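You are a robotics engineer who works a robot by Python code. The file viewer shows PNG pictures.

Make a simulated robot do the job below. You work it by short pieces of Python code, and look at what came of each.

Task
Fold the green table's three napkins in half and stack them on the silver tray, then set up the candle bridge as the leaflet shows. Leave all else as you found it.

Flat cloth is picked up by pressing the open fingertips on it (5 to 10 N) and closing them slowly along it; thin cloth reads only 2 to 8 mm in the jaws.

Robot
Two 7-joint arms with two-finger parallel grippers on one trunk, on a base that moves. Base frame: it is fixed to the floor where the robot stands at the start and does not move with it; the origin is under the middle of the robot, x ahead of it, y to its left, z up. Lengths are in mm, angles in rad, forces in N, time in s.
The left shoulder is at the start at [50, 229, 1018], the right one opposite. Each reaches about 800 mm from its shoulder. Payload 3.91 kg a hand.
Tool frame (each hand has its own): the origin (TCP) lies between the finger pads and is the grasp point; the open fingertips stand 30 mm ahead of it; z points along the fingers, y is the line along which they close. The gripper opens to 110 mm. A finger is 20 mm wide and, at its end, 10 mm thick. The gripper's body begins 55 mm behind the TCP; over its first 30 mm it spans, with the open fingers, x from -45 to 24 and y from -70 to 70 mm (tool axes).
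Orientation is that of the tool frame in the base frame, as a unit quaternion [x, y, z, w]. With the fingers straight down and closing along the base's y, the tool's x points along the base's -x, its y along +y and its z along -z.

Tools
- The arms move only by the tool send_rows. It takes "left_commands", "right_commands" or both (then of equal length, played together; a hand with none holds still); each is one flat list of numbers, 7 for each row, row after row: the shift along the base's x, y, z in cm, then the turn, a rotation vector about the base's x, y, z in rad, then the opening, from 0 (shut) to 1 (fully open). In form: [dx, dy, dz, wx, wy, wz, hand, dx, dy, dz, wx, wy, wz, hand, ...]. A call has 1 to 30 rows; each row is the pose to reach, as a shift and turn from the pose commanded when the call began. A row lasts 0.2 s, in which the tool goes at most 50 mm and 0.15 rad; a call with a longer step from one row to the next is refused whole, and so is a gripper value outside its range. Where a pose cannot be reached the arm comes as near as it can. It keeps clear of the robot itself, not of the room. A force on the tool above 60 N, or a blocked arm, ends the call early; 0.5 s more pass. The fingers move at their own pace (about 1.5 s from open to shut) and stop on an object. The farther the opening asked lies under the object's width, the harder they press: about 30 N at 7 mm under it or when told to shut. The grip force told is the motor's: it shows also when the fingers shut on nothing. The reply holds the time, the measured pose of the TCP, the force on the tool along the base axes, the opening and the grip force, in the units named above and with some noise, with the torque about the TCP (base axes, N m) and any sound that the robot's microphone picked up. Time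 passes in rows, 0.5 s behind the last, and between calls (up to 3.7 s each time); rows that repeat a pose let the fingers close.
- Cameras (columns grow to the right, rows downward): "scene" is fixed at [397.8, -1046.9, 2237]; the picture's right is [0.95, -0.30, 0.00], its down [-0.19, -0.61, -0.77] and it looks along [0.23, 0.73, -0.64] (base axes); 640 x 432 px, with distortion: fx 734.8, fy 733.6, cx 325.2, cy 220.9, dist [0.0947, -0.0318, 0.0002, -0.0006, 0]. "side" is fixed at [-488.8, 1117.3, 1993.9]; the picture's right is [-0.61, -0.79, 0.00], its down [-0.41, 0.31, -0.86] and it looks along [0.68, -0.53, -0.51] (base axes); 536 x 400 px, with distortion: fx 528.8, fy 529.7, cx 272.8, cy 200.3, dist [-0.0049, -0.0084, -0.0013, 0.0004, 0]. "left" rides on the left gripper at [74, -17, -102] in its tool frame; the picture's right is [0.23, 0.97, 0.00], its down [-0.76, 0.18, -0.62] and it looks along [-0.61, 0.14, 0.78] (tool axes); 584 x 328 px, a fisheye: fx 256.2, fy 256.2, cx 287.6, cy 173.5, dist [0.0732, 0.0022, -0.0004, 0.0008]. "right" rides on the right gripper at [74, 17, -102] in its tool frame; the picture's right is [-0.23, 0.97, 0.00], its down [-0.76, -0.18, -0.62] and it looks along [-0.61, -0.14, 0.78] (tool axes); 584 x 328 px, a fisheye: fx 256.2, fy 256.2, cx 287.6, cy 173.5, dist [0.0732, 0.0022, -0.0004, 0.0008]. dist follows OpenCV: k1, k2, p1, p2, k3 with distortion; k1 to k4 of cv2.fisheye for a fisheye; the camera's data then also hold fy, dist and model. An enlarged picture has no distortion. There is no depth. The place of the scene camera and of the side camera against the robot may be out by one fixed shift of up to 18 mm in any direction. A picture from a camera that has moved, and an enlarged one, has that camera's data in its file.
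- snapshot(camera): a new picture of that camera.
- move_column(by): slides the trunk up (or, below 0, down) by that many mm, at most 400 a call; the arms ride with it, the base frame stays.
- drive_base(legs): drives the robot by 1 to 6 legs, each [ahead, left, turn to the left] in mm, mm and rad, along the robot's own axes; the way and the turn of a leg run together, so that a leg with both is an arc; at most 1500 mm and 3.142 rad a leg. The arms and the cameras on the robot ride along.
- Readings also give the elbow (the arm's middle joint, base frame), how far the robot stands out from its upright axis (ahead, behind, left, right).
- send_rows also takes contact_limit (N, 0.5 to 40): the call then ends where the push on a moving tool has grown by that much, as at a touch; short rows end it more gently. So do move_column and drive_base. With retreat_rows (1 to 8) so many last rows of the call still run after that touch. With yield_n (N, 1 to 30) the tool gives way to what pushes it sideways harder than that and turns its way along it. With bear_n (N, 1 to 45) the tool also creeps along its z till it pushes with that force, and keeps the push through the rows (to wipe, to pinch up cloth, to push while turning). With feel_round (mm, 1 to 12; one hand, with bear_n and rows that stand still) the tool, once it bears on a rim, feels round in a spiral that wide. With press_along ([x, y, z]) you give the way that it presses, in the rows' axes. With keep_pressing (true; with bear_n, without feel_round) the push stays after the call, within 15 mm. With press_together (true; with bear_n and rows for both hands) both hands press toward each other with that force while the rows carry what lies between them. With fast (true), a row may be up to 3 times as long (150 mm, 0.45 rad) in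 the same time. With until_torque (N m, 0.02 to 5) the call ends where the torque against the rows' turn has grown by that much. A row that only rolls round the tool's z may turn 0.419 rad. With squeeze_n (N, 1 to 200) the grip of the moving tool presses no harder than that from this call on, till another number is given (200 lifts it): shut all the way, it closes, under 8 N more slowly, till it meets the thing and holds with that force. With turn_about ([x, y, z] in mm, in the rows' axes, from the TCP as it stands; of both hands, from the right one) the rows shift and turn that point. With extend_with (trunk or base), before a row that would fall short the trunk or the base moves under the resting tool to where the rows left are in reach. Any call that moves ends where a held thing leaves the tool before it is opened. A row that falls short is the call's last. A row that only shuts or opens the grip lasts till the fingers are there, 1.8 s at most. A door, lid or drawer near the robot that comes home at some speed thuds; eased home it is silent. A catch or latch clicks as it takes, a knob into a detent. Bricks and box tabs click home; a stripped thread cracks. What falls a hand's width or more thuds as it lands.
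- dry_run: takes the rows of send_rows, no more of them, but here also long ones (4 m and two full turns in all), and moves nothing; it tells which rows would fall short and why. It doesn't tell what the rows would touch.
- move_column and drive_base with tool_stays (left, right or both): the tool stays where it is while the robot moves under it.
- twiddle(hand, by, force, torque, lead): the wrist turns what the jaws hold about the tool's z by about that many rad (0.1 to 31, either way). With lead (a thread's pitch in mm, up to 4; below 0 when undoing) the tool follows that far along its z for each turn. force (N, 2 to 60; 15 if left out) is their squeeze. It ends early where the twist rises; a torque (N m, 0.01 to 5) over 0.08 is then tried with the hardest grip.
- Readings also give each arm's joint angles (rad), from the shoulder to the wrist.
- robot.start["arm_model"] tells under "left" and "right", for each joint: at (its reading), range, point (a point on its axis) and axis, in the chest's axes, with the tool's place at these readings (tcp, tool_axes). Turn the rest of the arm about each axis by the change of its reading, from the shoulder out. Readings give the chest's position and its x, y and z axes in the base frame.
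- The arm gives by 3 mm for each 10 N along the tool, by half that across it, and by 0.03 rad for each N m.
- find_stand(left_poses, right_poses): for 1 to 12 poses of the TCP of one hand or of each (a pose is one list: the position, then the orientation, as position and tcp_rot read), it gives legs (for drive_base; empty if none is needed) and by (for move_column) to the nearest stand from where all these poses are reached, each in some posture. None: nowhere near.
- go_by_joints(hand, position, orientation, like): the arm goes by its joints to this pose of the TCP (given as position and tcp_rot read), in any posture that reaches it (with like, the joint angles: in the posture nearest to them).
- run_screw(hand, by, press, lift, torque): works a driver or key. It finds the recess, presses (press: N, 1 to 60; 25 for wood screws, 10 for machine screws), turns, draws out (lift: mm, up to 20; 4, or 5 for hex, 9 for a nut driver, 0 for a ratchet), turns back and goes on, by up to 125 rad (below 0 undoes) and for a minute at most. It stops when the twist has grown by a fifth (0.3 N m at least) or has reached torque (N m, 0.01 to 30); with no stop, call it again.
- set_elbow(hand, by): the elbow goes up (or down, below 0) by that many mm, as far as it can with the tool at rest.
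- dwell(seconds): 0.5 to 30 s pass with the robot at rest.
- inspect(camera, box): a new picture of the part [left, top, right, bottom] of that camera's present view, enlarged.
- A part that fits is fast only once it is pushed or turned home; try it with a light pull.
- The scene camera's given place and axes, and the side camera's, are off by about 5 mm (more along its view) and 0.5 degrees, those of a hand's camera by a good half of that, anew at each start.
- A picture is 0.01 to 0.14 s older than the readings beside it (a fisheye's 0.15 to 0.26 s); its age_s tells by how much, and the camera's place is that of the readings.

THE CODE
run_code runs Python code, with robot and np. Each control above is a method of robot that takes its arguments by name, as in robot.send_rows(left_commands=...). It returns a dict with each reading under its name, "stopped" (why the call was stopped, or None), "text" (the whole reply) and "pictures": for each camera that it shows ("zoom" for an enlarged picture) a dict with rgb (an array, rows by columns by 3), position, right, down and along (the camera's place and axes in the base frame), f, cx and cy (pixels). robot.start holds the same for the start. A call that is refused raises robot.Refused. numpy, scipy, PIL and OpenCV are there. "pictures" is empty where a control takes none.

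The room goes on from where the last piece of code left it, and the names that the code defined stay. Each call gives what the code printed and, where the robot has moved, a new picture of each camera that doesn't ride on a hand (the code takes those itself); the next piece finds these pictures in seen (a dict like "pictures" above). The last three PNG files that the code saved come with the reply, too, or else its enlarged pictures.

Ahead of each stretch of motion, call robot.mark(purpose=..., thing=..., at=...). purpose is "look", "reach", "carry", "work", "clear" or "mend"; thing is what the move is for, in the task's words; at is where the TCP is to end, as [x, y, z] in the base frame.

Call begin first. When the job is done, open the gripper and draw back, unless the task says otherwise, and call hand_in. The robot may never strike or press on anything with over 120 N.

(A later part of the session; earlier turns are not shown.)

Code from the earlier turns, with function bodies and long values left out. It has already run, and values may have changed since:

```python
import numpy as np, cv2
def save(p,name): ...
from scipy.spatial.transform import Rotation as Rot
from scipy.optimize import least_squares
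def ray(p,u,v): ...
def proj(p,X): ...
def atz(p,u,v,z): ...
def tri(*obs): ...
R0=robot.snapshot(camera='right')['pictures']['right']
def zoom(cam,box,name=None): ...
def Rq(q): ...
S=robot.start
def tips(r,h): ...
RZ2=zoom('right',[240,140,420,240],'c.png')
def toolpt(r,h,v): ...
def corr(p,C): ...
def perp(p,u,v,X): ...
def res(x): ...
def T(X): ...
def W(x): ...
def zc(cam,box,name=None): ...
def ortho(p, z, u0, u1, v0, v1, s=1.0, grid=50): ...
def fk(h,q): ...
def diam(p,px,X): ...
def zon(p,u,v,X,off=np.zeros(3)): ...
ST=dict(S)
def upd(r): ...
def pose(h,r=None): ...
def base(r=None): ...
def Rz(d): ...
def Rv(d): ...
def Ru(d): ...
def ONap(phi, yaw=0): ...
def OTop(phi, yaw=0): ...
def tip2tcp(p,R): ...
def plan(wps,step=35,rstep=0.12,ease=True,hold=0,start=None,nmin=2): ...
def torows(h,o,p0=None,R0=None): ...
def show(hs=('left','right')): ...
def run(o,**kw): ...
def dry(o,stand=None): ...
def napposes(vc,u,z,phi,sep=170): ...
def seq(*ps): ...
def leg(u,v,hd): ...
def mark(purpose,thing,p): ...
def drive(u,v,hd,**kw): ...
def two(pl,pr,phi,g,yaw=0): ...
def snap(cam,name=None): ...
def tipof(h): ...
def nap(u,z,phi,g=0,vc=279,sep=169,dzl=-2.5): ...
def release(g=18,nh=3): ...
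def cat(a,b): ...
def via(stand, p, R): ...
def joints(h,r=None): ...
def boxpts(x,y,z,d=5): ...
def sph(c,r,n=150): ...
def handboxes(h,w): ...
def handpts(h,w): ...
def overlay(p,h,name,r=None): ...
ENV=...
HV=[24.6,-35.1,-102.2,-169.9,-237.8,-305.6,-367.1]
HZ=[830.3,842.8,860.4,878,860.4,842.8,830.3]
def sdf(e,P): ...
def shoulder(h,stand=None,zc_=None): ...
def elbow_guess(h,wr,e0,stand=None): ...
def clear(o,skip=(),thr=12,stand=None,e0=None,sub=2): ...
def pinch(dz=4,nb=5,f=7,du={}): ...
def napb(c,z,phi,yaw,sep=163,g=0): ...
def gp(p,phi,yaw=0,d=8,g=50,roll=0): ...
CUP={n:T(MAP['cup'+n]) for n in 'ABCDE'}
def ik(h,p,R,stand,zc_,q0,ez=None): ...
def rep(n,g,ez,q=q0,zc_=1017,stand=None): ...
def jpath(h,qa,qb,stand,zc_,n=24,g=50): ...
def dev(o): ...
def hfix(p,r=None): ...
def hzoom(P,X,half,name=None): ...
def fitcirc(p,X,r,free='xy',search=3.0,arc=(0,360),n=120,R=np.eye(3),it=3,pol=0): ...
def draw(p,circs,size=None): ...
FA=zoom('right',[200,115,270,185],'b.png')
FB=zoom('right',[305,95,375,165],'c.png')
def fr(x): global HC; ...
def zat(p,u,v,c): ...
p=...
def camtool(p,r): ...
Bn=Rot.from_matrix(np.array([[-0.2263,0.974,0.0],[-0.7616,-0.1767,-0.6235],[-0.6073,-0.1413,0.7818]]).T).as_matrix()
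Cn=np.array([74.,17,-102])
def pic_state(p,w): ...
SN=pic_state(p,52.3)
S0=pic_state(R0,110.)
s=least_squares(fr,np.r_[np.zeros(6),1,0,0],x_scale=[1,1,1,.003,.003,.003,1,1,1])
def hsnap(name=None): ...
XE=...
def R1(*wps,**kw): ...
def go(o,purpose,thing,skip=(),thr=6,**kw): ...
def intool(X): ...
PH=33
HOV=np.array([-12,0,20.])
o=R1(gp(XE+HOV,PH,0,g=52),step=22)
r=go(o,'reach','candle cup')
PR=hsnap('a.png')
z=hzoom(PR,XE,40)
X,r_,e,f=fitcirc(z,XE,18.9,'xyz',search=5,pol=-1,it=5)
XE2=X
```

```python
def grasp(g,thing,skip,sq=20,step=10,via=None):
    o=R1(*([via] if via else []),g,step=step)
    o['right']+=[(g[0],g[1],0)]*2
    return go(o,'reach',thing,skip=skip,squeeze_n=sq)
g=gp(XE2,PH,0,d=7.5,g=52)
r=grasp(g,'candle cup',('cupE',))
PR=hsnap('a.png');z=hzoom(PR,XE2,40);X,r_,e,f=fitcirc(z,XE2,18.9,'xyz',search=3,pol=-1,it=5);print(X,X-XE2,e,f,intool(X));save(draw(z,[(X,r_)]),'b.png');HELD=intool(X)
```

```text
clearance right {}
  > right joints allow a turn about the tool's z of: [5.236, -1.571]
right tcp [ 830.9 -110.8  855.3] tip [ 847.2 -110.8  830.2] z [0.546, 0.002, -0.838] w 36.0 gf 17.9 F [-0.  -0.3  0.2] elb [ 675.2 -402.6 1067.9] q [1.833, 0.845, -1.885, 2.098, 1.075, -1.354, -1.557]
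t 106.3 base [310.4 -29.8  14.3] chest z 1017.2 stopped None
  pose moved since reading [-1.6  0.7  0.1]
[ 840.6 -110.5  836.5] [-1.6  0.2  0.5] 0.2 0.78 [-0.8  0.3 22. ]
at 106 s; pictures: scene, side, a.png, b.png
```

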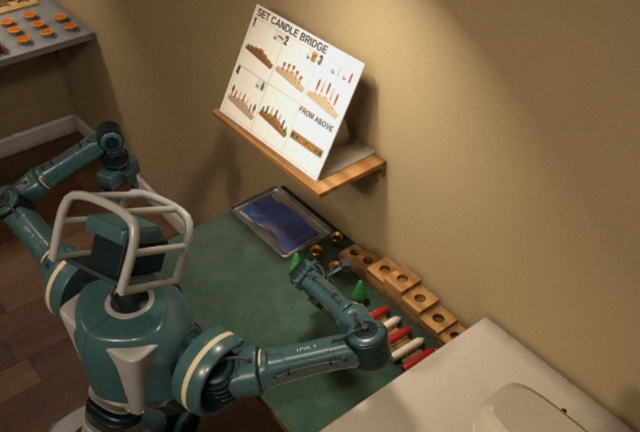

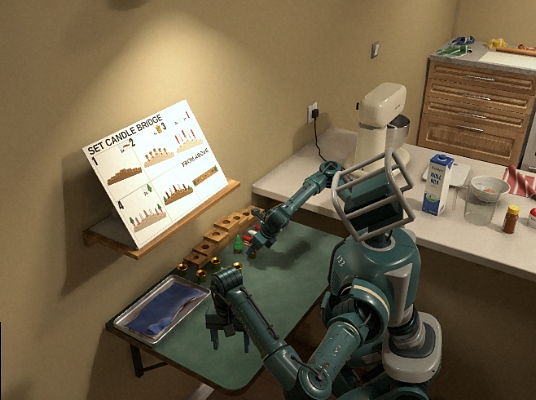

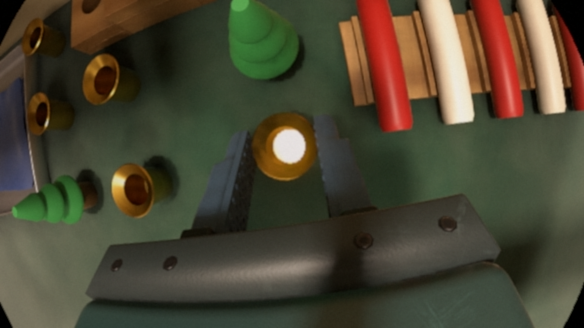

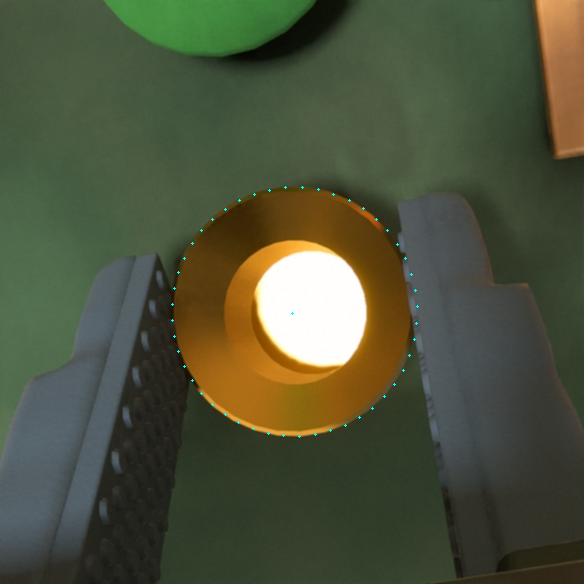

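```python
def hp(X,phi,yaw=0,g=0,held=None,R=None):
    R=OTop(phi,yaw) if R is None else R
    return (np.array(X,float)-R@(HELD if held is None else held),R,g)
DZ=-3.5;HOLE=[np.array([997.8,v,z]) for v,z in zip(HV,HZ)]
X0=pose('right')[0]+pose('right')[1]@HELD
H=HOLE[5]+[0,2,DZ]
o=R1(hp(X0+[0,-2,32],PH),hp([868,-205,896],PH),hp([928,-294,892],PH),hp(H+[-32,0,44],PH),step=28)
r=go(o,'carry','candle cup',skip=('cupE',))
def seehole(i,PR,guess=None,arc=(-120,120),r=None,search=6):
    G=HOLE[i]+[0,0,DZ] if guess is None else guess
    z=hzoom(PR,G,32);X,r_,e,f=fitcirc(z,G,r or (15.2 if 0<i<6 else 12.6),'xy',search=search,arc=arc,it=5,pol=1);print('hole',i,X,X-HOLE[i],e,f)
    return X,draw(z,[(X,r_)],420)
def seeheld(PR):
    p,R=pose('right');G=p+R@HELD;z=hzoom(PR,G,32);X,r_,e,f=fitcirc(z,G,18.9,'xy',search=2,pol=-1,it=3)
    Xb,rb,eb,fb=fitcirc(z,X-[0,0,5],11.2,'xy',search=2,it=3)
    print('held',X,intool(X),e,f,'bore',Xb-X,eb,fb);return X,draw(z,[(X,r_),(Xb,rb)],420)
PR=hsnap('a.png');Xc,i0=seeheld(PR);X5,i1=seehole(5,PR);X4,i2=seehole(4,PR,arc=(0,360));X6,i3=seehole(6,PR,arc=(0,360))
save(np.vstack([np.hstack([i0,i1]),np.hstack([i2,i3])]),'b.png')
```

```text
clearance right {}
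  > right joints allow a turn about the tool's z of: [5.411, -0.524]
right tcp [ 956.2 -304.8  901.8] tip [ 972.6 -304.7  876.7] z [0.546, 0.002, -0.838] w 36.0 gf 17.4 F [-0.2 -0.2 -0.7] elb [ 608.3 -481.  1058.1] q [1.918, 1.178, -1.883, 1.646, 1.311, -1.136, -2.363]
t 109.1 base [310.4 -29.8  14.3] chest z 1017.5 stopped None
  pose moved since reading [-1.5  0.6 -0.1]
held [ 966.1 -304.4  882.8] [-0.8  0.3 22. ] 0.17 0.75 bore [ 0.3  0.3 -5. ] 0.12 0.95
hole 5 [1002.6 -302.   839.3] [ 4.8  3.6 -3.5] 0.04 1.0
hole 4 [1002.7 -233.9  856.9] [ 4.9  3.9 -3.5] 0.08 1.0
hole 6 [1002.8 -361.7  826.8] [ 5.   5.4 -3.5] 0.08 1.0
at 109 s; pictures: scene, side, a.png, b.png
```

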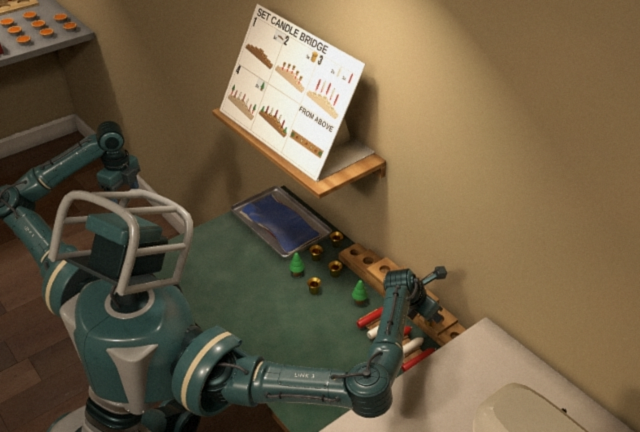

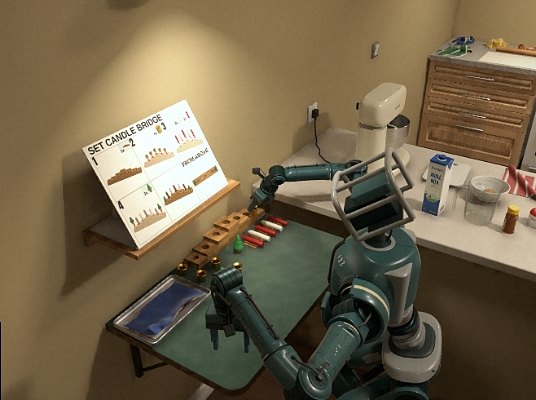

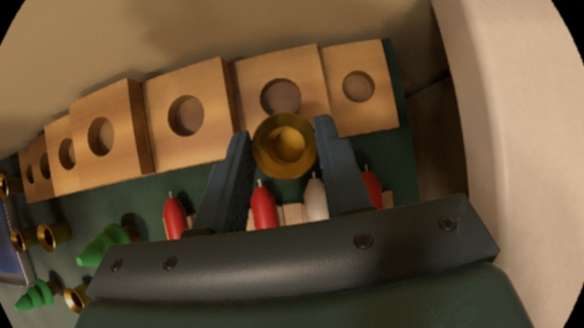

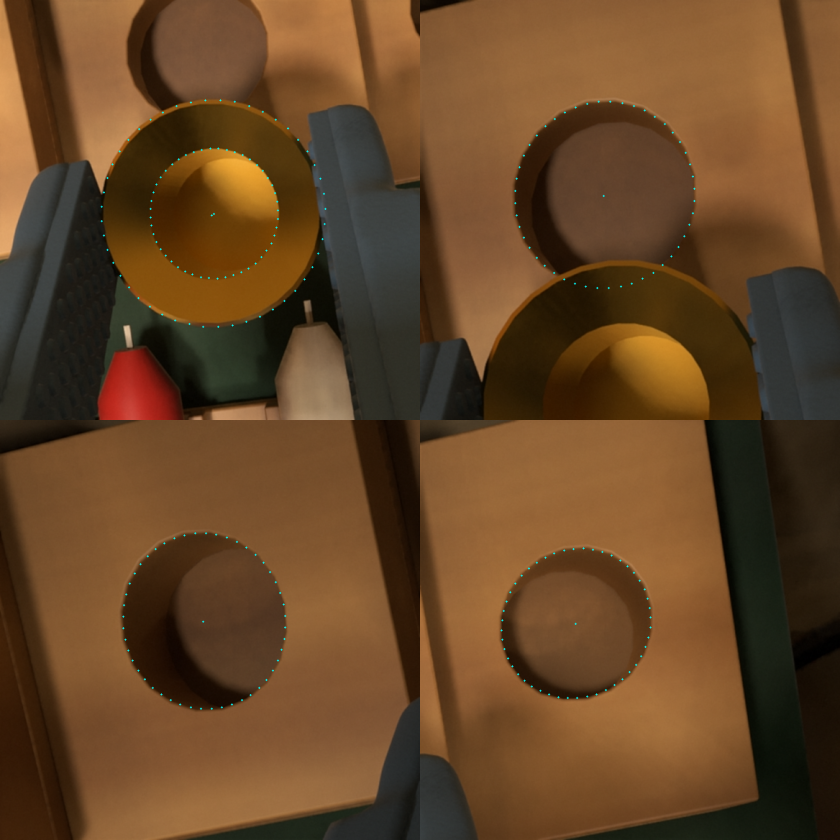

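```python
HELD=intool(Xc)
o=R1(hp(X5+[-9,0,43],PH),hp(X5+[0,0,38],PH),step=12)
r=go(o,'carry','candle cup',skip=('cupE',))
PR=hsnap('a.png');Xc,i0=seeheld(PR);Y4,i2=seehole(4,PR,X4,arc=(0,360),search=4);Y6,i3=seehole(6,PR,X6,arc=(-100,60),search=4)
print('shift',Y4-X4,Y6-X6,'cup - hole',Xc-(X5+Y4-X4))
save(np.hstack([i0,i2,i3]),'b.png')
```

```text
clearance right {}
  > right joints allow a turn about the tool's z of: [5.411, -0.524]
right tcp [ 992.4 -301.5  896.7] tip [1008.8 -301.4  871.6] z [0.546, 0.004, -0.838] w 36.0 gf 17.2 F [ 0.  -0.4 -0.6] elb [ 632.5 -459.3 1059. ] q [1.864, 1.077, -1.866, 1.471, 1.349, -1.087, -2.431]
t 110.5 base [310.4 -29.8  14.3] chest z 1017.5 stopped None
held [1003.  -300.3  877.7] [-0.4 -0.5 22.3] 0.19 0.72 bore [-0.3 -0.5 -5. ] 0.12 1.0
hole 4 [1000.7 -232.2  856.9] [ 2.9  5.6 -3.5] 0.08 0.93
hole 6 [1001.1 -360.   826.8] [ 3.3  7.1 -3.5] 0.05 1.0
shift [-2.   1.7  0. ] [-1.7  1.7  0. ] cup - hole [ 2.5 -0.1 38.4]
at 111 s; pictures: scene, side, a.png, b.png
```

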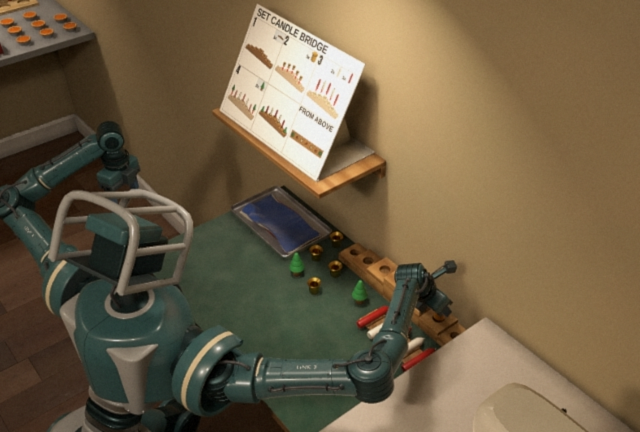

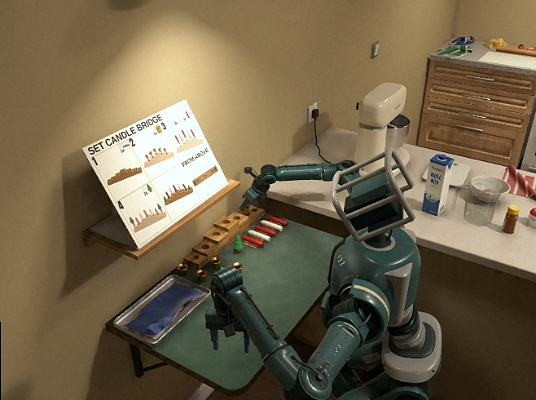

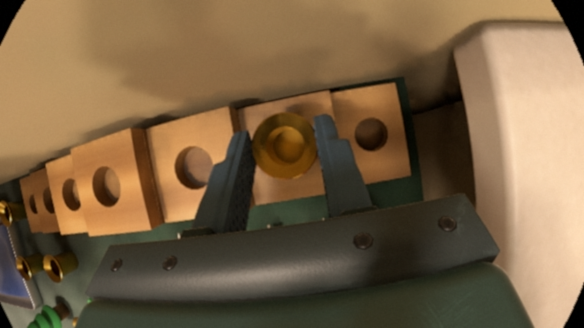

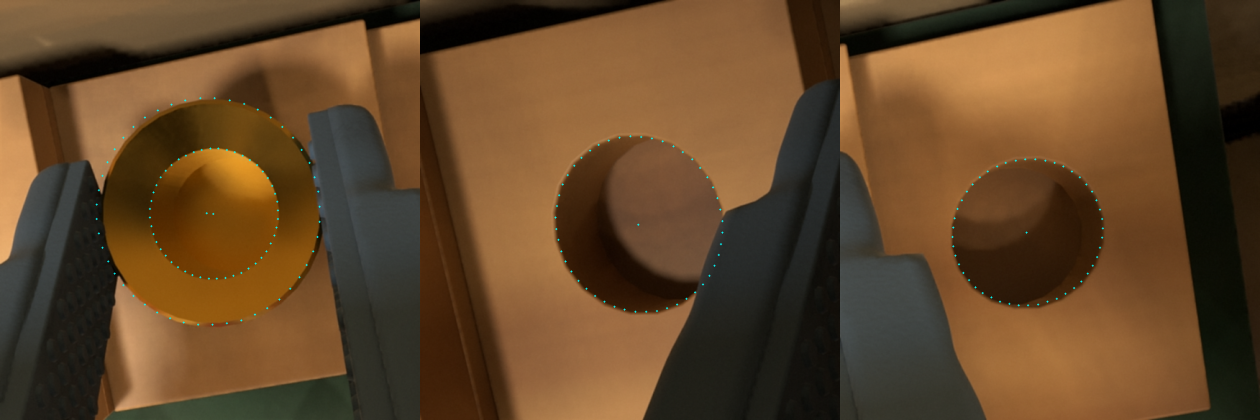

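```python
def lower(d,depth,thing,skip,lim=5,pre=0.0,st=3.0,**kw):
    p,R=pose('right');p=p+[d[0],d[1],0];n=int(np.ceil((depth-pre)/st))
    L=[(p-[0,0,pre],R,0)]*2+[(p-[0,0,pre+(depth-pre)*(i+1)/n],R,0) for i in range(n)]
    z0=pose('right')[0][2];r=go({'right':L},'carry',thing,skip=skip,contact_limit=lim,**kw);print('went down',round(z0-pose('right')[0][2],1),'moment',ST['right_moment']);return r
r=lower([-2.0,0.5],22,'candle cup',('cupE',))
PR=hsnap('a.png');Xc,i0=seeheld(PR);Y4b,i2=seehole(4,PR,Y4,arc=(0,200),search=3)
Zw=zc('scene',[405,290,470,345],'b.png')
```

```text
clearance right {('finger', 'step5'): (1.2, 9)}
  > right joints allow a turn about the tool's z of: [5.411, -0.524]
right tcp [ 990.9 -301.2  878. ] tip [1007.3 -301.2  852.9] z [0.547, -0.0, -0.837] w 36.0 gf 17.5 F [ 0.4 -1.3  4.2] elb [ 633.2 -460.5 1053. ] q [1.827, 1.082, -1.871, 1.484, 1.318, -1.054, -2.405]
t 112.8 base [310.4 -29.8  14.3] chest z 1017.6 stopped None
went down 18.6 moment [0.05, -0.09, -0.01]
held [1001.2 -301.1  859.1] [-0.6  0.3 22.1] 0.22 0.71 bore [ 0.1  0.3 -5. ] 0.12 1.0
hole 4 [1000.1 -232.2  856.9] [ 2.3  5.6 -3.5] 0.09 1.0
at 113 s; pictures: scene, side, a.png, b.png
```

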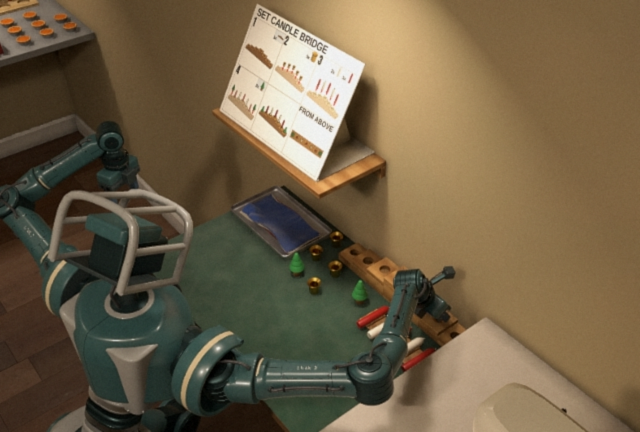

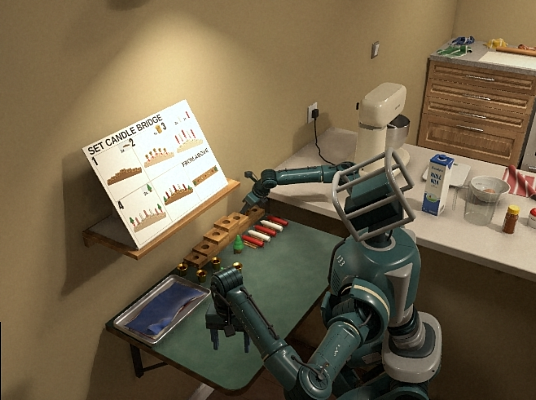

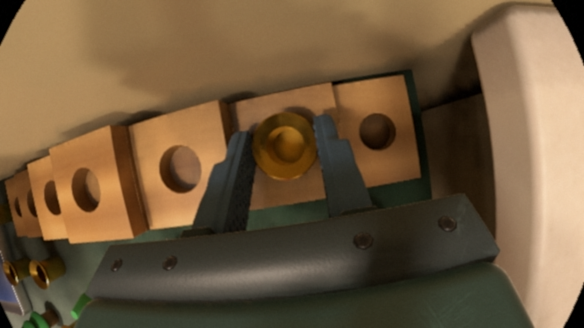

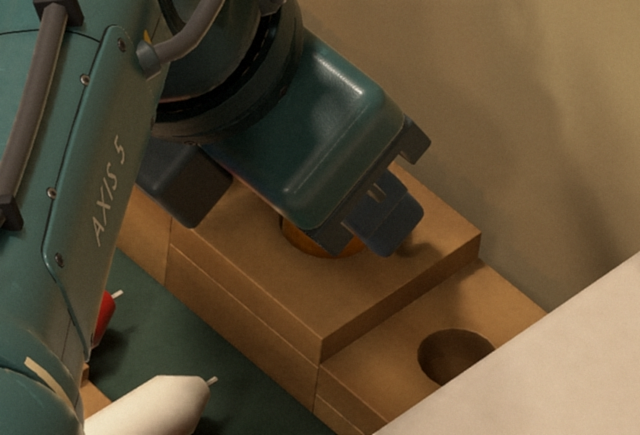

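```python
def letgo(g1,up=16):
    p,R=pose('right');o={'right':[(p+[0,0,0.5],R,g1)]};return o,{'right':o['right'][-1]},(p+[-2,0,up],R,g1)
def seecup(PR,G,search=7):
    z=hzoom(PR,G,40);X,r_,e,f=fitcirc(z,G,18.9,'xyz',search=search,pol=-1,it=5);print('cup',X,X-G,e,f,'in tool',intool(X));return X,draw(z,[(X,r_)],420)
def seat(n,i): ENV['cup'+n]=('c',HOLE[i][:2],19,(HZ[i],HZ[i]+20))
OFF=np.array([1.0,3.5,-3.5])
seat('E',5);o1,st,up=letgo(43)
G=CUP['D']+OFF
o=cat(o1,R1(up,gp([935,-265,905],PH,g=48),gp([835,-130,900],PH,g=52),gp(G+HOV,PH,g=52),step=32,start=st))
r=go(o,'reach','candle cup',skip=('cupE',))
PR=hsnap('a.png');XG,im=seecup(PR,G);save(im,'b.png');Zw=zc('scene',[405,290,470,345],'c.png')
```

```text
clearance right {('finger', 'step4'): (-2.2, 0), ('finger', 'step5'): (5.0, 0)}
  > right joints allow a turn about the tool's z of: [4.712, -1.745]
right tcp [810.4  -2.8 871.8] tip [826.5  -2.8 846.5] z [0.537, 0.001, -0.844] w 51.4 gf 0.0 F [ 0.1 -0.7 -0.5] elb [ 711.1 -298.7 1088. ] q [1.84, 0.483, -1.824, 1.936, 1.18, -1.443, -1.395]
t 116.9 base [310.4 -29.8  14.3] chest z 1017.3 stopped None
cup [831.8  -0.4 835.3] [-1.7  2.4 -1.2] 0.13 1.0 in tool [-0.5 -1.9 42.9]
at 117 s; pictures: scene, side, a.png, b.png, c.png
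```

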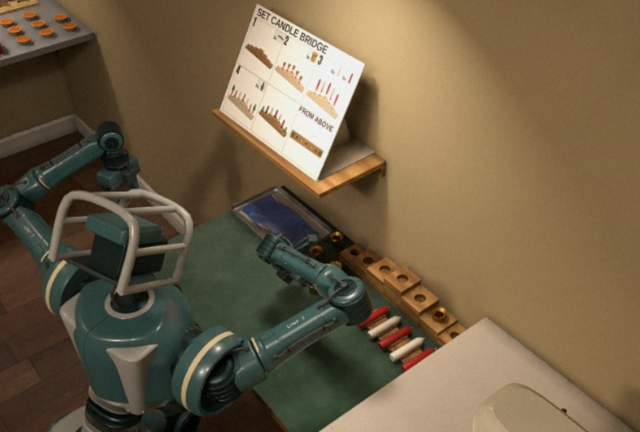

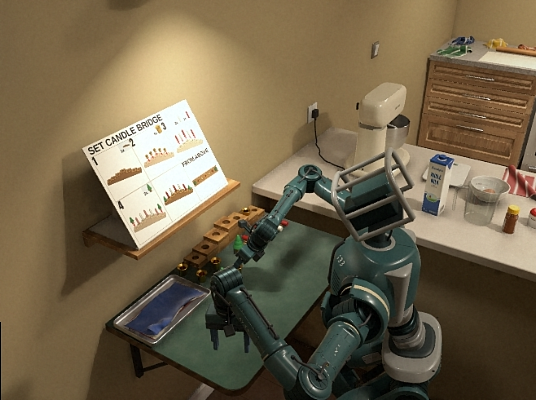

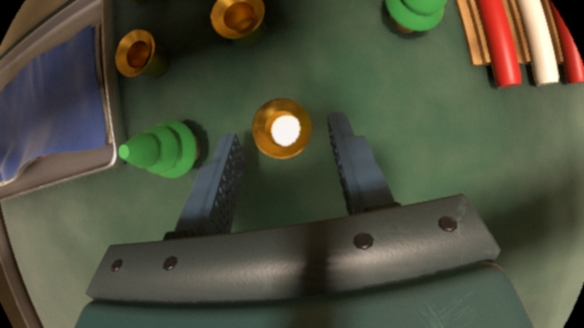

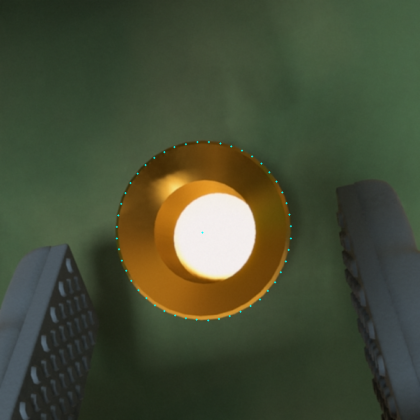

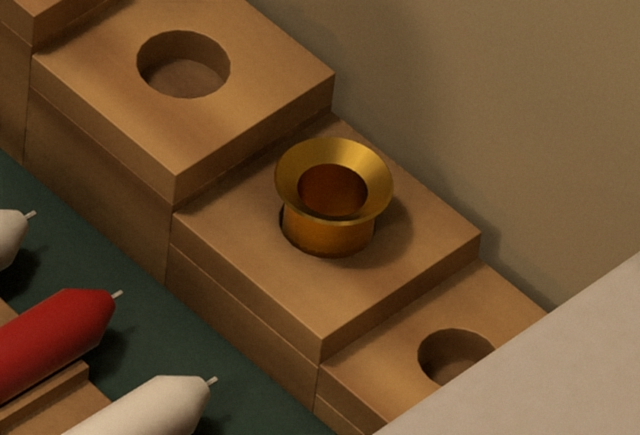

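```python
HV[6]=-365.3;HOLE=[np.array([997.8,v,z]) for v,z in zip(HV,HZ)]
LOAD=None;OFF=np.array([1.5,5,-3.5])
_handpts=handpts
def handpts(h,w):
    P=_handpts(h,w)
    if h=='right' and LOAD is not None: P['load']=LOAD
    return P
def go(o,purpose,thing,skip=(),thr=6,force=False,**kw):
    d=dry(o)['text'];w=ST['right_gripper_width']
    clear({'right':[(p-OFF,R,g if g>0 or purpose=='reach' and False else (w if LOAD is not None else g)) for p,R,g in o['right']]},skip=skip,thr=thr)
    if d!='every row is in reach':
        print(d);raise RuntimeError('dry')
    mark(purpose,thing,o['right'][-1][0]);r=run(o,**kw);show(['right']);return r
def cylpts(c,ax,prof):
    ax=np.array(ax,float);a=np.cross(ax,[0.3,0.9,0.1]);a/=np.linalg.norm(a);b=np.cross(ax,a);t=np.linspace(0,2*np.pi,16,endpoint=False)[:,None]
    return np.vstack([np.array(c)+ax*h+r*(np.cos(t)*a+np.sin(t)*b) for h,r in prof])
def heldcup(PR):
    global HELD,LOAD
    p,R=pose('right');G=p+R@HELD;z=hzoom(PR,G,32)
    Xb,rb,eb,fb=fitcirc(z,G-[0,0,5],11.2,'xy',search=3,it=4);X=Xb+[0,0,5]
    print('held',X,intool(X),eb,fb);HELD=intool(X);LOAD=cylpts(HELD,R.T@[0,0,1],[(0,19),(-10,14.2),(-22,14.2),(-34,14.2),(-34,5)])
    return X,draw(z,[(X,18.6),(Xb,rb)],420)
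def takecup(n,X,yaw=0):
    global HELD,LOAD
    LOAD=None;r=grasp(gp(X+[-0.7,0,0],PH,yaw,d=7.5,g=52),'candle cup',('cup'+n,));HELD=np.array([-0.5,0,22.2])
    PR=hsnap();return heldcup(PR)
def overhole(i,nbs):
    PR=hsnap('a.png');Xc,i0=heldcup(PR);ims=[i0];ds=[]
    for j,arc in nbs:
        Y,im=seehole(j,PR,HOLE[j]+OFF,arc=arc,search=6);ims.append(im);ds.append(Y-HOLE[j])
    save(np.hstack(ims),'b.png');err=HOLE[i]+ds[0]-Xc;print('hole - cup',err,[ (HOLE[i]+d-Xc)[:2] for d in ds[1:]]);return err,ds[0]
X0,im=takecup('D',XG);save(im,'c.png')
H=HOLE[4]+[2.5,5.5,DZ]
o=R1(hp(X0+[0,-3,32],PH),hp([838,-105,893],PH),hp([915,-212,914],PH),hp(H+[-22,0,52],PH),hp(H+[0,0,40],PH),step=28)
r=go(o,'carry','candle cup',skip=('cupD',),thr=10)
err,d=overhole(4,[(3,(-30,210)),(2,(0,360))])
```

```text
clearance right {}
  > right joints allow a turn about the tool's z of: [4.887, -1.745]
right tcp [820.5  -0.9 854.2] tip [836.8  -1.  829.1] z [0.546, -0.003, -0.838] w 36.2 gf 17.0 F [ 0.  -0.4 -0.4] elb [ 714.9 -294.8 1078.1] q [1.803, 0.471, -1.847, 1.902, 1.134, -1.417, -1.396]
t 119.1 base [310.4 -29.8  14.3] chest z 1017.3 stopped None
  pose moved since reading [-1.5  0.5  0. ]
held [832.   -0.6 835.3] [ 0.6  0.2 22.9] 0.28 0.77
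 clearance right {('load', 'table'): (9.2, 0), ('load', 'step4'): (6.0, 14)}
  > right joints allow a turn about the tool's z of: [5.411, -0.698]
right tcp [ 988.9 -232.2  916. ] tip [1005.2 -232.2  890.8] z [0.544, -0.001, -0.839] w 36.2 gf 17.6 F [-0.1 -0.4 -1.1] elb [ 657.3 -427.8 1070. ] q [1.864, 0.944, -1.815, 1.496, 1.316, -1.178, -2.281]
t 122.5 base [310.4 -29.8  14.3] chest z 1017.3 stopped None
  pose moved since reading [-1.5  0.3 -0.5]
held [1000.4 -231.8  896.7] [ 0.6 -0.1 22.9] 0.19 0.95
hole 3 [1002.8 -164.5  874.5] [ 5.   5.4 -3.5] 0.08 1.0
hole 2 [1002.7  -96.3  856.9] [ 4.9  5.9 -3.5] 0.1 0.96
hole - cup [  2.4  -0.6 -39.8] [array([ 2.3, -0.1])]
at 122 s; pictures: scene, side, c.png, a.png, b.png
```

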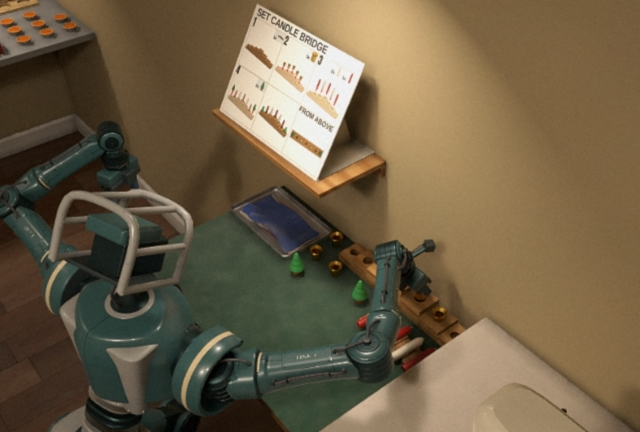

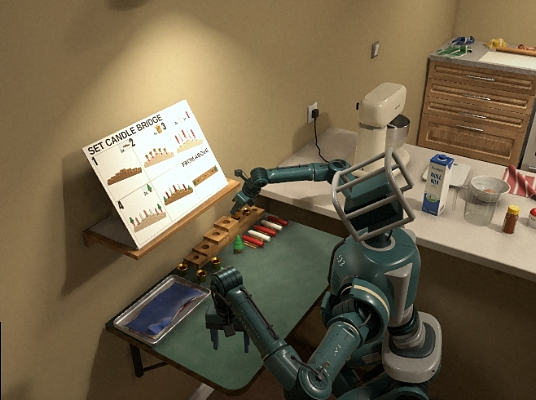

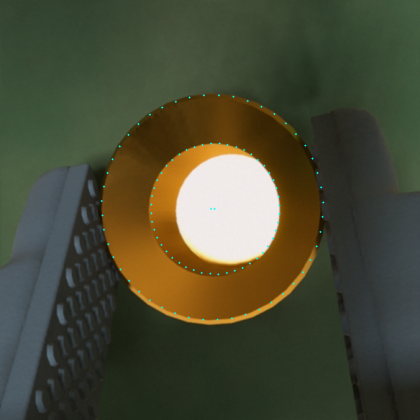

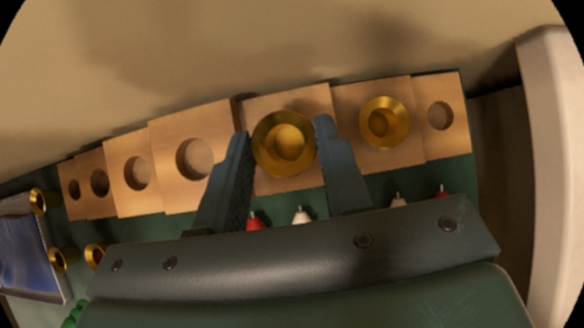

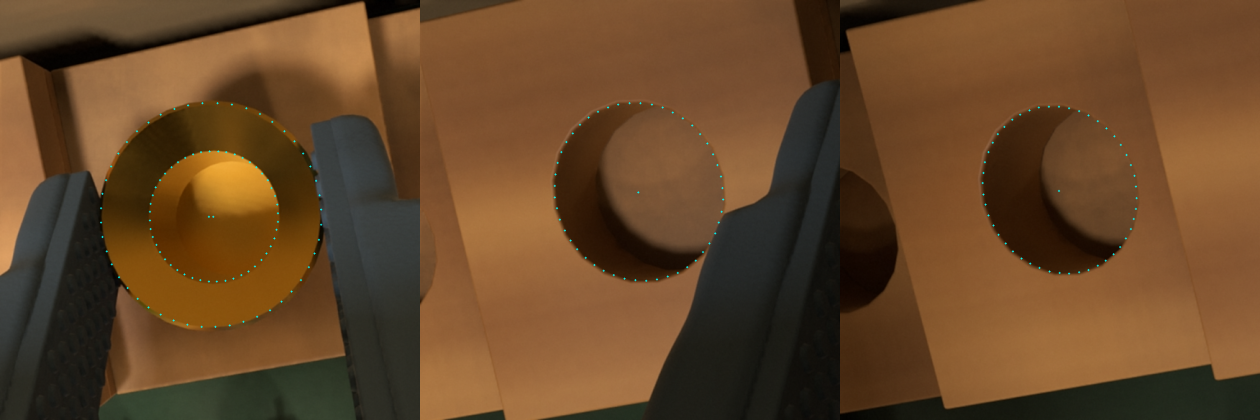

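```python
def putcup(n,i,err,d):
    global OFF,LOAD
    OFF=np.array([d[0],d[1],-3.5]);z0=pose('right')[0][2]
    lower([err[0]-0.2,err[1]],-err[2]-20+3.5,'candle cup',('cup'+n,'step%d'%i),pre=1.0)
    dz=z0-pose('right')[0][2];rim=-err[2]-dz;print('rim above step',round(rim,1))
    assert rim<22.5
    seat(n,i);LOAD=None
putcup('D',4,err,d)
o1,st,up=letgo(43)
G=CUP['C']+[1,6,-4]
o=cat(o1,R1(up,gp([982,-215,910],PH,g=47),gp([958,-105,910],PH,g=52),gp([920,-5,885],PH,g=52),gp(G+HOV,PH,g=52),step=30,start=st))
r=go(o,'reach','candle cup',skip=('cupD',),thr=12)
PR=hsnap('a.png');XG,im=seecup(PR,G);save(im,'b.png');Zw=zc('scene',[390,275,470,340],'c.png')
```

```text
clearance right {('finger', 'step3'): (4.1, 9)}
  > right joints allow a turn about the tool's z of: [5.411, -0.698]
right tcp [ 990.5 -233.5  895.4] tip [1006.9 -233.4  870.3] z [0.546, 0.002, -0.838] w 36.2 gf 17.6 F [-0.2 -0.7  2.3] elb [ 659.1 -428.7 1061. ] q [1.822, 0.949, -1.822, 1.499, 1.285, -1.138, -2.262]
t 124.7 base [310.4 -29.8  14.3] chest z 1017.4 stopped None
went down 20.1 moment [-0.02, -0.02, -0.03]
rim above step 19.6
 clearance right {('finger', 'step3'): (3.5, 1), ('finger', 'step4'): (8.4, 0), ('forearm', 'shelf'): (20.3, 8)}
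  > right joints allow a turn about the tool's z of: [5.76, -1.396]
right tcp [893.5  14.2 872.4] tip [909.6  14.1 847.1] z [0.536, -0.003, -0.844] w 52.1 gf 0.0 F [ 0.6 -0.3 -0.1] elb [ 717.8 -273.4 1077.1] q [1.789, 0.405, -1.819, 1.588, 1.197, -1.339, -1.637]
t 128.0 base [310.4 -29.8  14.3] chest z 1018.2 stopped None
  pose moved since reading [-1.5  0.8 -0.4]
cup [915.7  13.4 836.3] [-1.5 -0.6  0. ] 0.09 0.81 in tool [ 0.8  1.5 42.8]
at 128 s; pictures: scene, side, a.png, b.png, c.png
```

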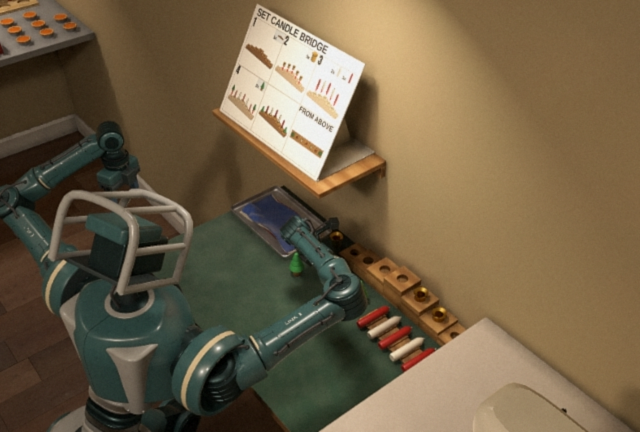

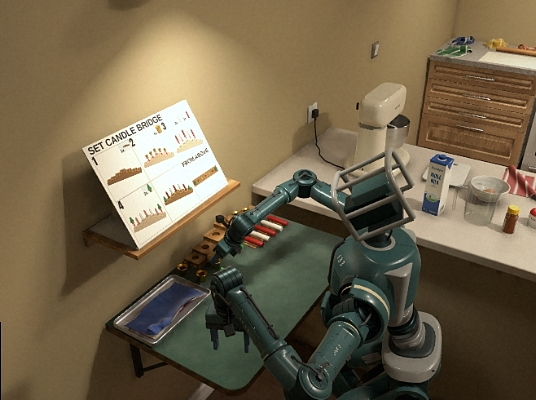

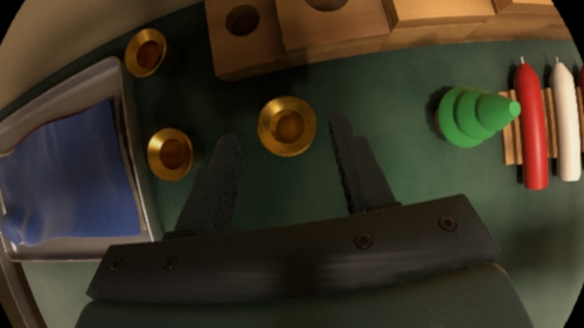

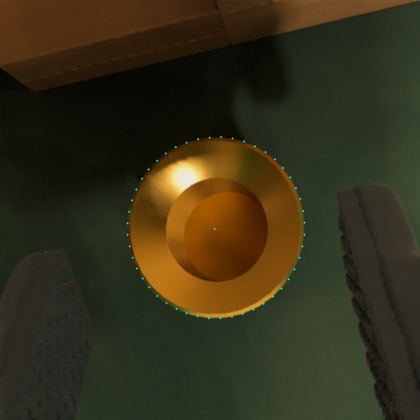

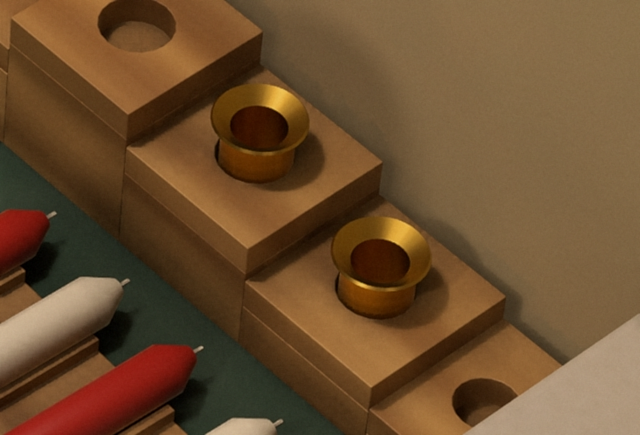

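```python
X0,im=takecup('C',XG);save(im,'c.png')
H=HOLE[3]+[3,5.5,DZ]
o=R1(hp(X0+[1,-2,30],PH),hp([952,-45,900],PH),hp([990,-122,921],PH),hp(H+[-1,8,46],PH),hp(H+[0,0,40],PH),step=26)
r=go(o,'carry','candle cup',skip=('cupC',),thr=10)
err,d=overhole(3,[(2,(-30,210)),(1,(0,360))])
```

```text
clearance right {}
  > right joints allow a turn about the tool's z of: [5.76, -1.396]
right tcp [904.2  12.5 855.1] tip [920.6  12.7 830. ] z [0.546, 0.005, -0.838] w 36.2 gf 16.9 F [ 0.2  0.2 -0.1] elb [ 719.1 -272.7 1070.1] q [1.773, 0.401, -1.857, 1.56, 1.173, -1.285, -1.642]
t 130.2 base [310.4 -29.8  14.3] chest z 1016.5 stopped None
held [916.5  13.2 836.2] [ 1.  -0.2 23.2] 0.11 1.0
 clearance right {('load', 'table'): (9.3, 0), ('forearm', 'shelf'): (19.3, 4.5), ('load', 'step3'): (6.0, 10)}
  > right joints allow a turn about the tool's z of: [5.236, -0.873]
right tcp [ 988.1 -165.1  933.4] tip [1004.5 -165.2  908.3] z [0.546, -0.001, -0.838] w 36.2 gf 17.1 F [ 0.2 -0.1 -0.8] elb [ 681.3 -386.7 1082.1] q [1.873, 0.785, -1.791, 1.457, 1.312, -1.239, -2.169]
t 132.8 base [310.4 -29.8  14.3] chest z 1017.4 stopped None
held [1000.5 -164.6  914.5] [ 1.2 -0.1 23.3] 0.16 1.0
hole 2 [998.6 -99.  856.9] [ 0.8  3.2 -3.5] 0.06 0.85
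hole 1 [998.5 -31.  839.3] [ 0.7  4.1 -3.5] 0.08 1.0
hole - cup [ -1.9  -2.1 -40. ] [array([-2.1, -1.2])]
at 133 s; pictures: scene, side, c.png, a.png, b.png
```

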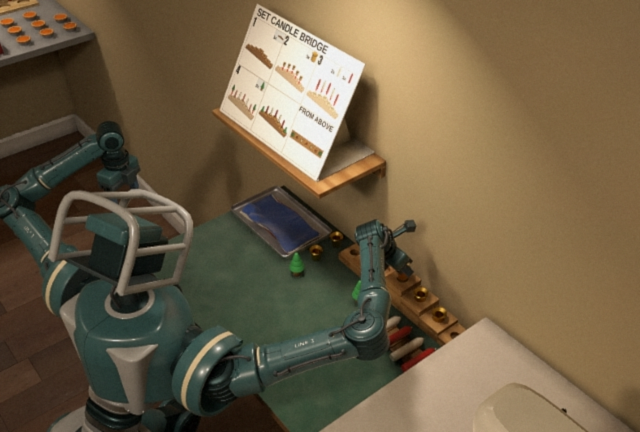

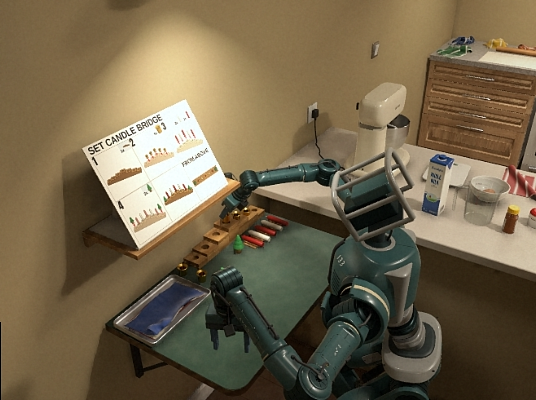

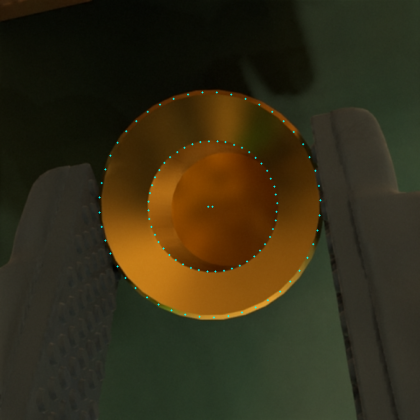

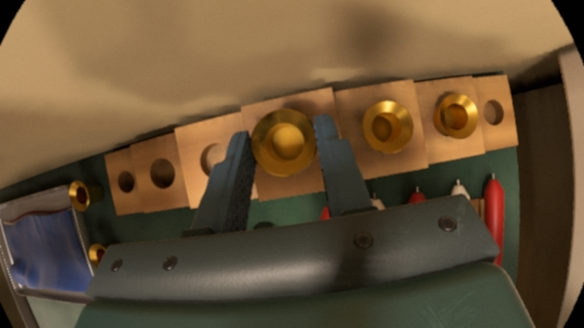

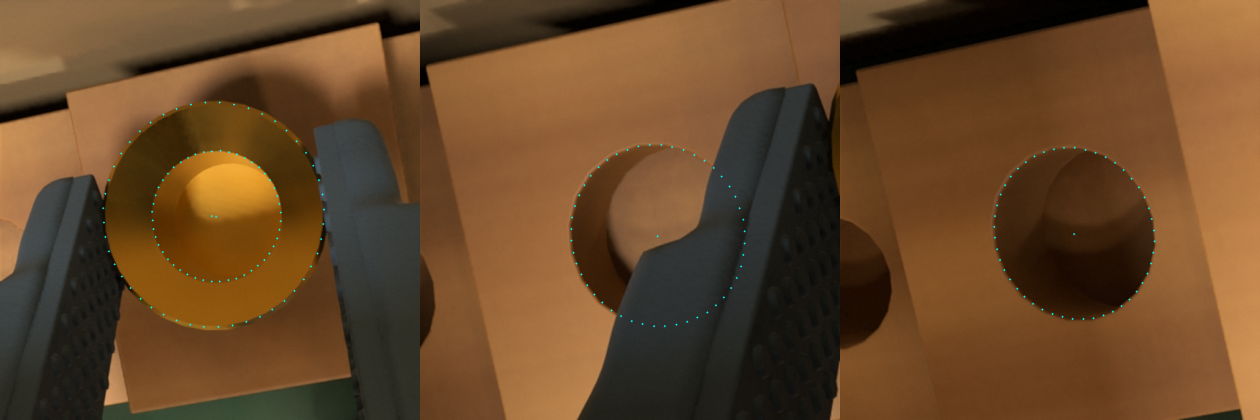

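```python
PR=hsnap();p,R=pose('right');Xc=p+R@HELD;z=hzoom(PR,Xc,45,'a.png')
z2=hzoom(PR,Xc,32);k=584/420
C=[T(atz(z2,a*k,b*k,878+DZ)) for a,b in((67,94),(380,24),(132,413))];print(C,(C[1]+C[2])/2-Xc)
Y,im=seehole(0,PR,HOLE[0]+OFF,arc=(0,360))
```

```text
[array([1033.8, -133.2,  874.5]), array([1033.8, -200.7,  874.5]), array([ 963. , -133.4,  874.5])] [ -2.1  -2.4 -40. ]
hole 0 [998.4  29.7 826.8] [ 0.6  5.1 -3.5] 0.13 1.0
at 133 s; pictures: a.png
```

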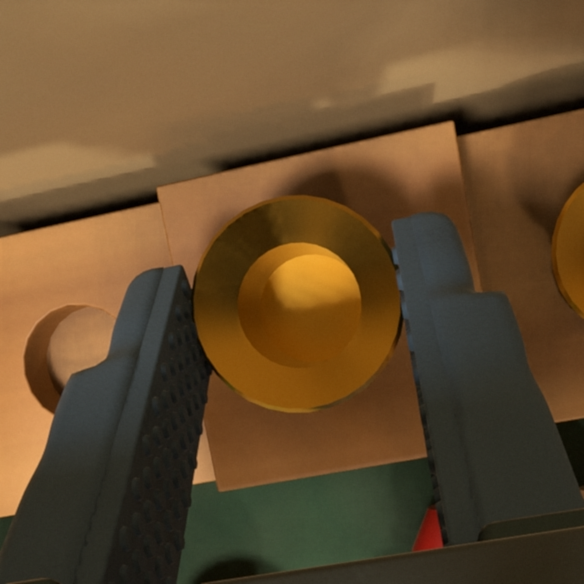

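```python
putcup('C',3,np.array([-2.1,-2.2,-40]),d)
o1,st,up=letgo(45,14)
G=CUP['B']+[0,6,-4];YW=8;OFF=np.array([0.5,5,-3.5])
o=cat(o1,R1(up,gp([980,-105,908],PH,g=50),gp([940,10,890],PH,4,g=52),gp([912,80,873],PH,YW,g=52),gp(G+Rz(YW)@HOV,PH,YW,g=52),step=30,start=st))
clear({'right':[(lambda g:(g[0]-OFF,g[1],g[2]))(gp(G,PH,YW,g=52))]},skip=('cupB',),thr=15)
r=go(o,'reach','candle cup',skip=('cupC',),thr=12)
PR=hsnap('a.png');XG,im=seecup(PR,G);save(im,'b.png');Zw=zc('scene',[375,255,470,335],'c.png')
```

```text
clearance right {}
  > right joints allow a turn about the tool's z of: [5.236, -0.873]
right tcp [ 986.4 -166.7  913.5] tip [1003.  -166.7  888.5] z [0.551, 0.0, -0.834] w 36.2 gf 17.5 F [-0.3  0.2  3.9] elb [ 680.1 -389.5 1079.1] q [1.868, 0.796, -1.843, 1.484, 1.299, -1.189, -2.133]
t 135.0 base [310.4 -29.8  14.3] chest z 1016.3 stopped None
went down 19.8 moment [-0.06, -0.09, -0.03]
rim above step 20.2
 clearance right {('finger', 'tray'): (7.5, 0), ('body', 'tree1'): (9.1, 0)}
 clearance right {('finger', 'step3'): (8.9, 0), ('forearm', 'shelf'): (21.1, 5.5)}
  > right joints allow a turn about the tool's z of: [5.585, -1.222]
right tcp [891.2  94.7 870.6] tip [907.3  96.8 845.3] z [0.535, 0.072, -0.842] w 52.2 gf 0.0 F [-0.2  0.2 -0.1] elb [ 717.9 -208.2 1073.9] q [1.775, 0.194, -1.815, 1.388, 1.237, -1.267, -1.752]
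t 138.6 base [310.4 -29.8  14.3] chest z 1016.1 stopped None
cup [913.1 100.6 834.9] [-1.8  2.6 -0.6] 0.03 1.0 in tool [ 0.8 -2.5 42.7]
at 139 s; pictures: scene, side, a.png, b.png, c.png
```

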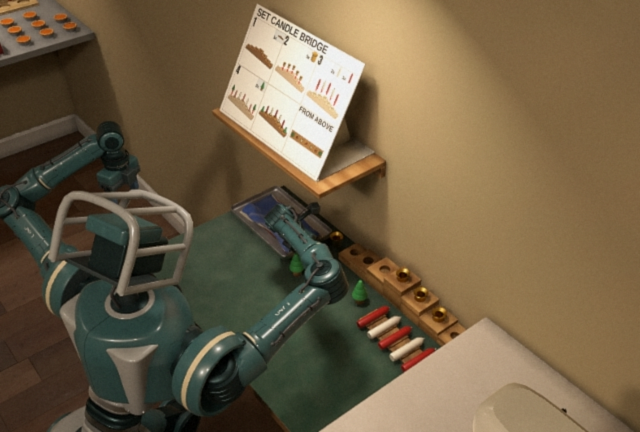

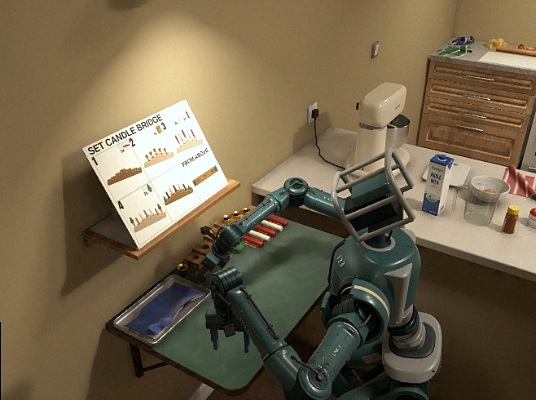

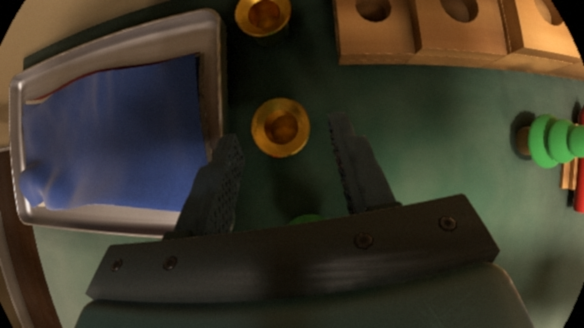

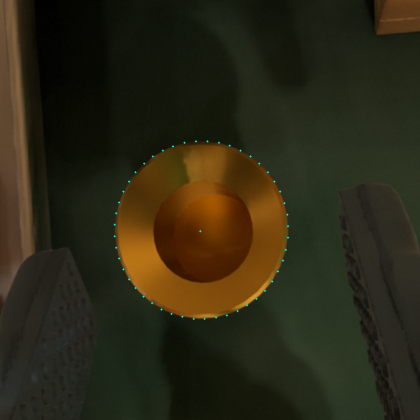

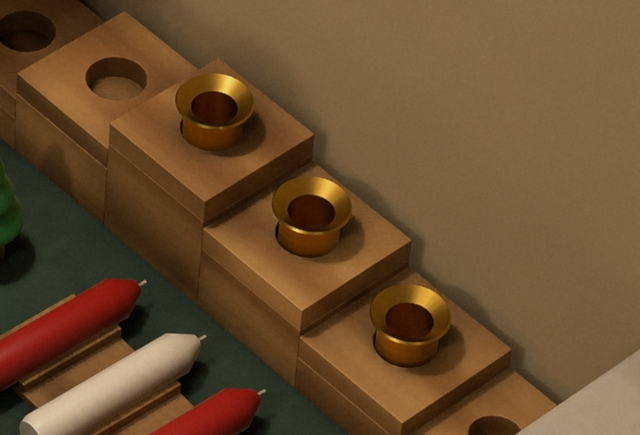

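```python
OFF=np.array([-1.5,8,-4]);X0,im=takecup('B',XG,YW);save(im,'c.png')
OFF=np.array([0.5,4,-3.5]);H=HOLE[2]+OFF
o=R1(hp(X0+[2,-2,30],PH,YW),hp([950,25,890],PH,4),hp([988,-58,902],PH),hp(H+[-1,8,46],PH),hp(H+[0,0,40],PH),step=26)
r=go(o,'carry','candle cup',skip=('cupB',),thr=10)
err,d=overhole(2,[(1,(-30,210)),(0,(0,360))])
```

```text
clearance right {}
  > right joints allow a turn about the tool's z of: [5.585, -1.222]
right tcp [900.9  98.1 854.7] tip [917.  100.3 829.5] z [0.537, 0.076, -0.84] w 36.8 gf 17.4 F [ 0.6 -0.2  1.9] elb [ 719.4 -201.1 1063.1] q [1.738, 0.175, -1.826, 1.333, 1.216, -1.236, -1.77]
t 141.3 base [310.4 -29.8  14.3] chest z 1016.1 stopped None
held [914.2 100.6 835.6] [ 2.1 -0.1 23.9] 0.08 0.98
 clearance right {('load', 'table'): (8.5, 0), ('forearm', 'shelf'): (19.8, 7.5), ('load', 'step2'): (6.0, 11)}
  > right joints allow a turn about the tool's z of: [5.236, -0.873]
right tcp [984.7 -99.1 915.4] tip [1001.1  -98.8  890.3] z [0.545, 0.01, -0.838] w 36.8 gf 18.1 F [ 0.1  0.3 -1. ] elb [ 701.4 -342.1 1083.1] q [1.845, 0.627, -1.817, 1.408, 1.299, -1.222, -2.046]
t 144.1 base [310.4 -29.8  14.3] chest z 1016.3 stopped None
held [998.6 -98.5 896.4] [ 2.3 -0.  24. ] 0.2 0.99
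hole 1 [998.3 -30.1 839.3] [ 0.5  5.  -3.5] 0.08 0.84
hole 0 [998.2  30.6 826.8] [ 0.4  6.  -3.5] 0.18 0.99
hole - cup [ -0.3   1.3 -39.5] [array([-0.4,  2.3])]
at 144 s; pictures: scene, side, c.png, a.png, b.png
```

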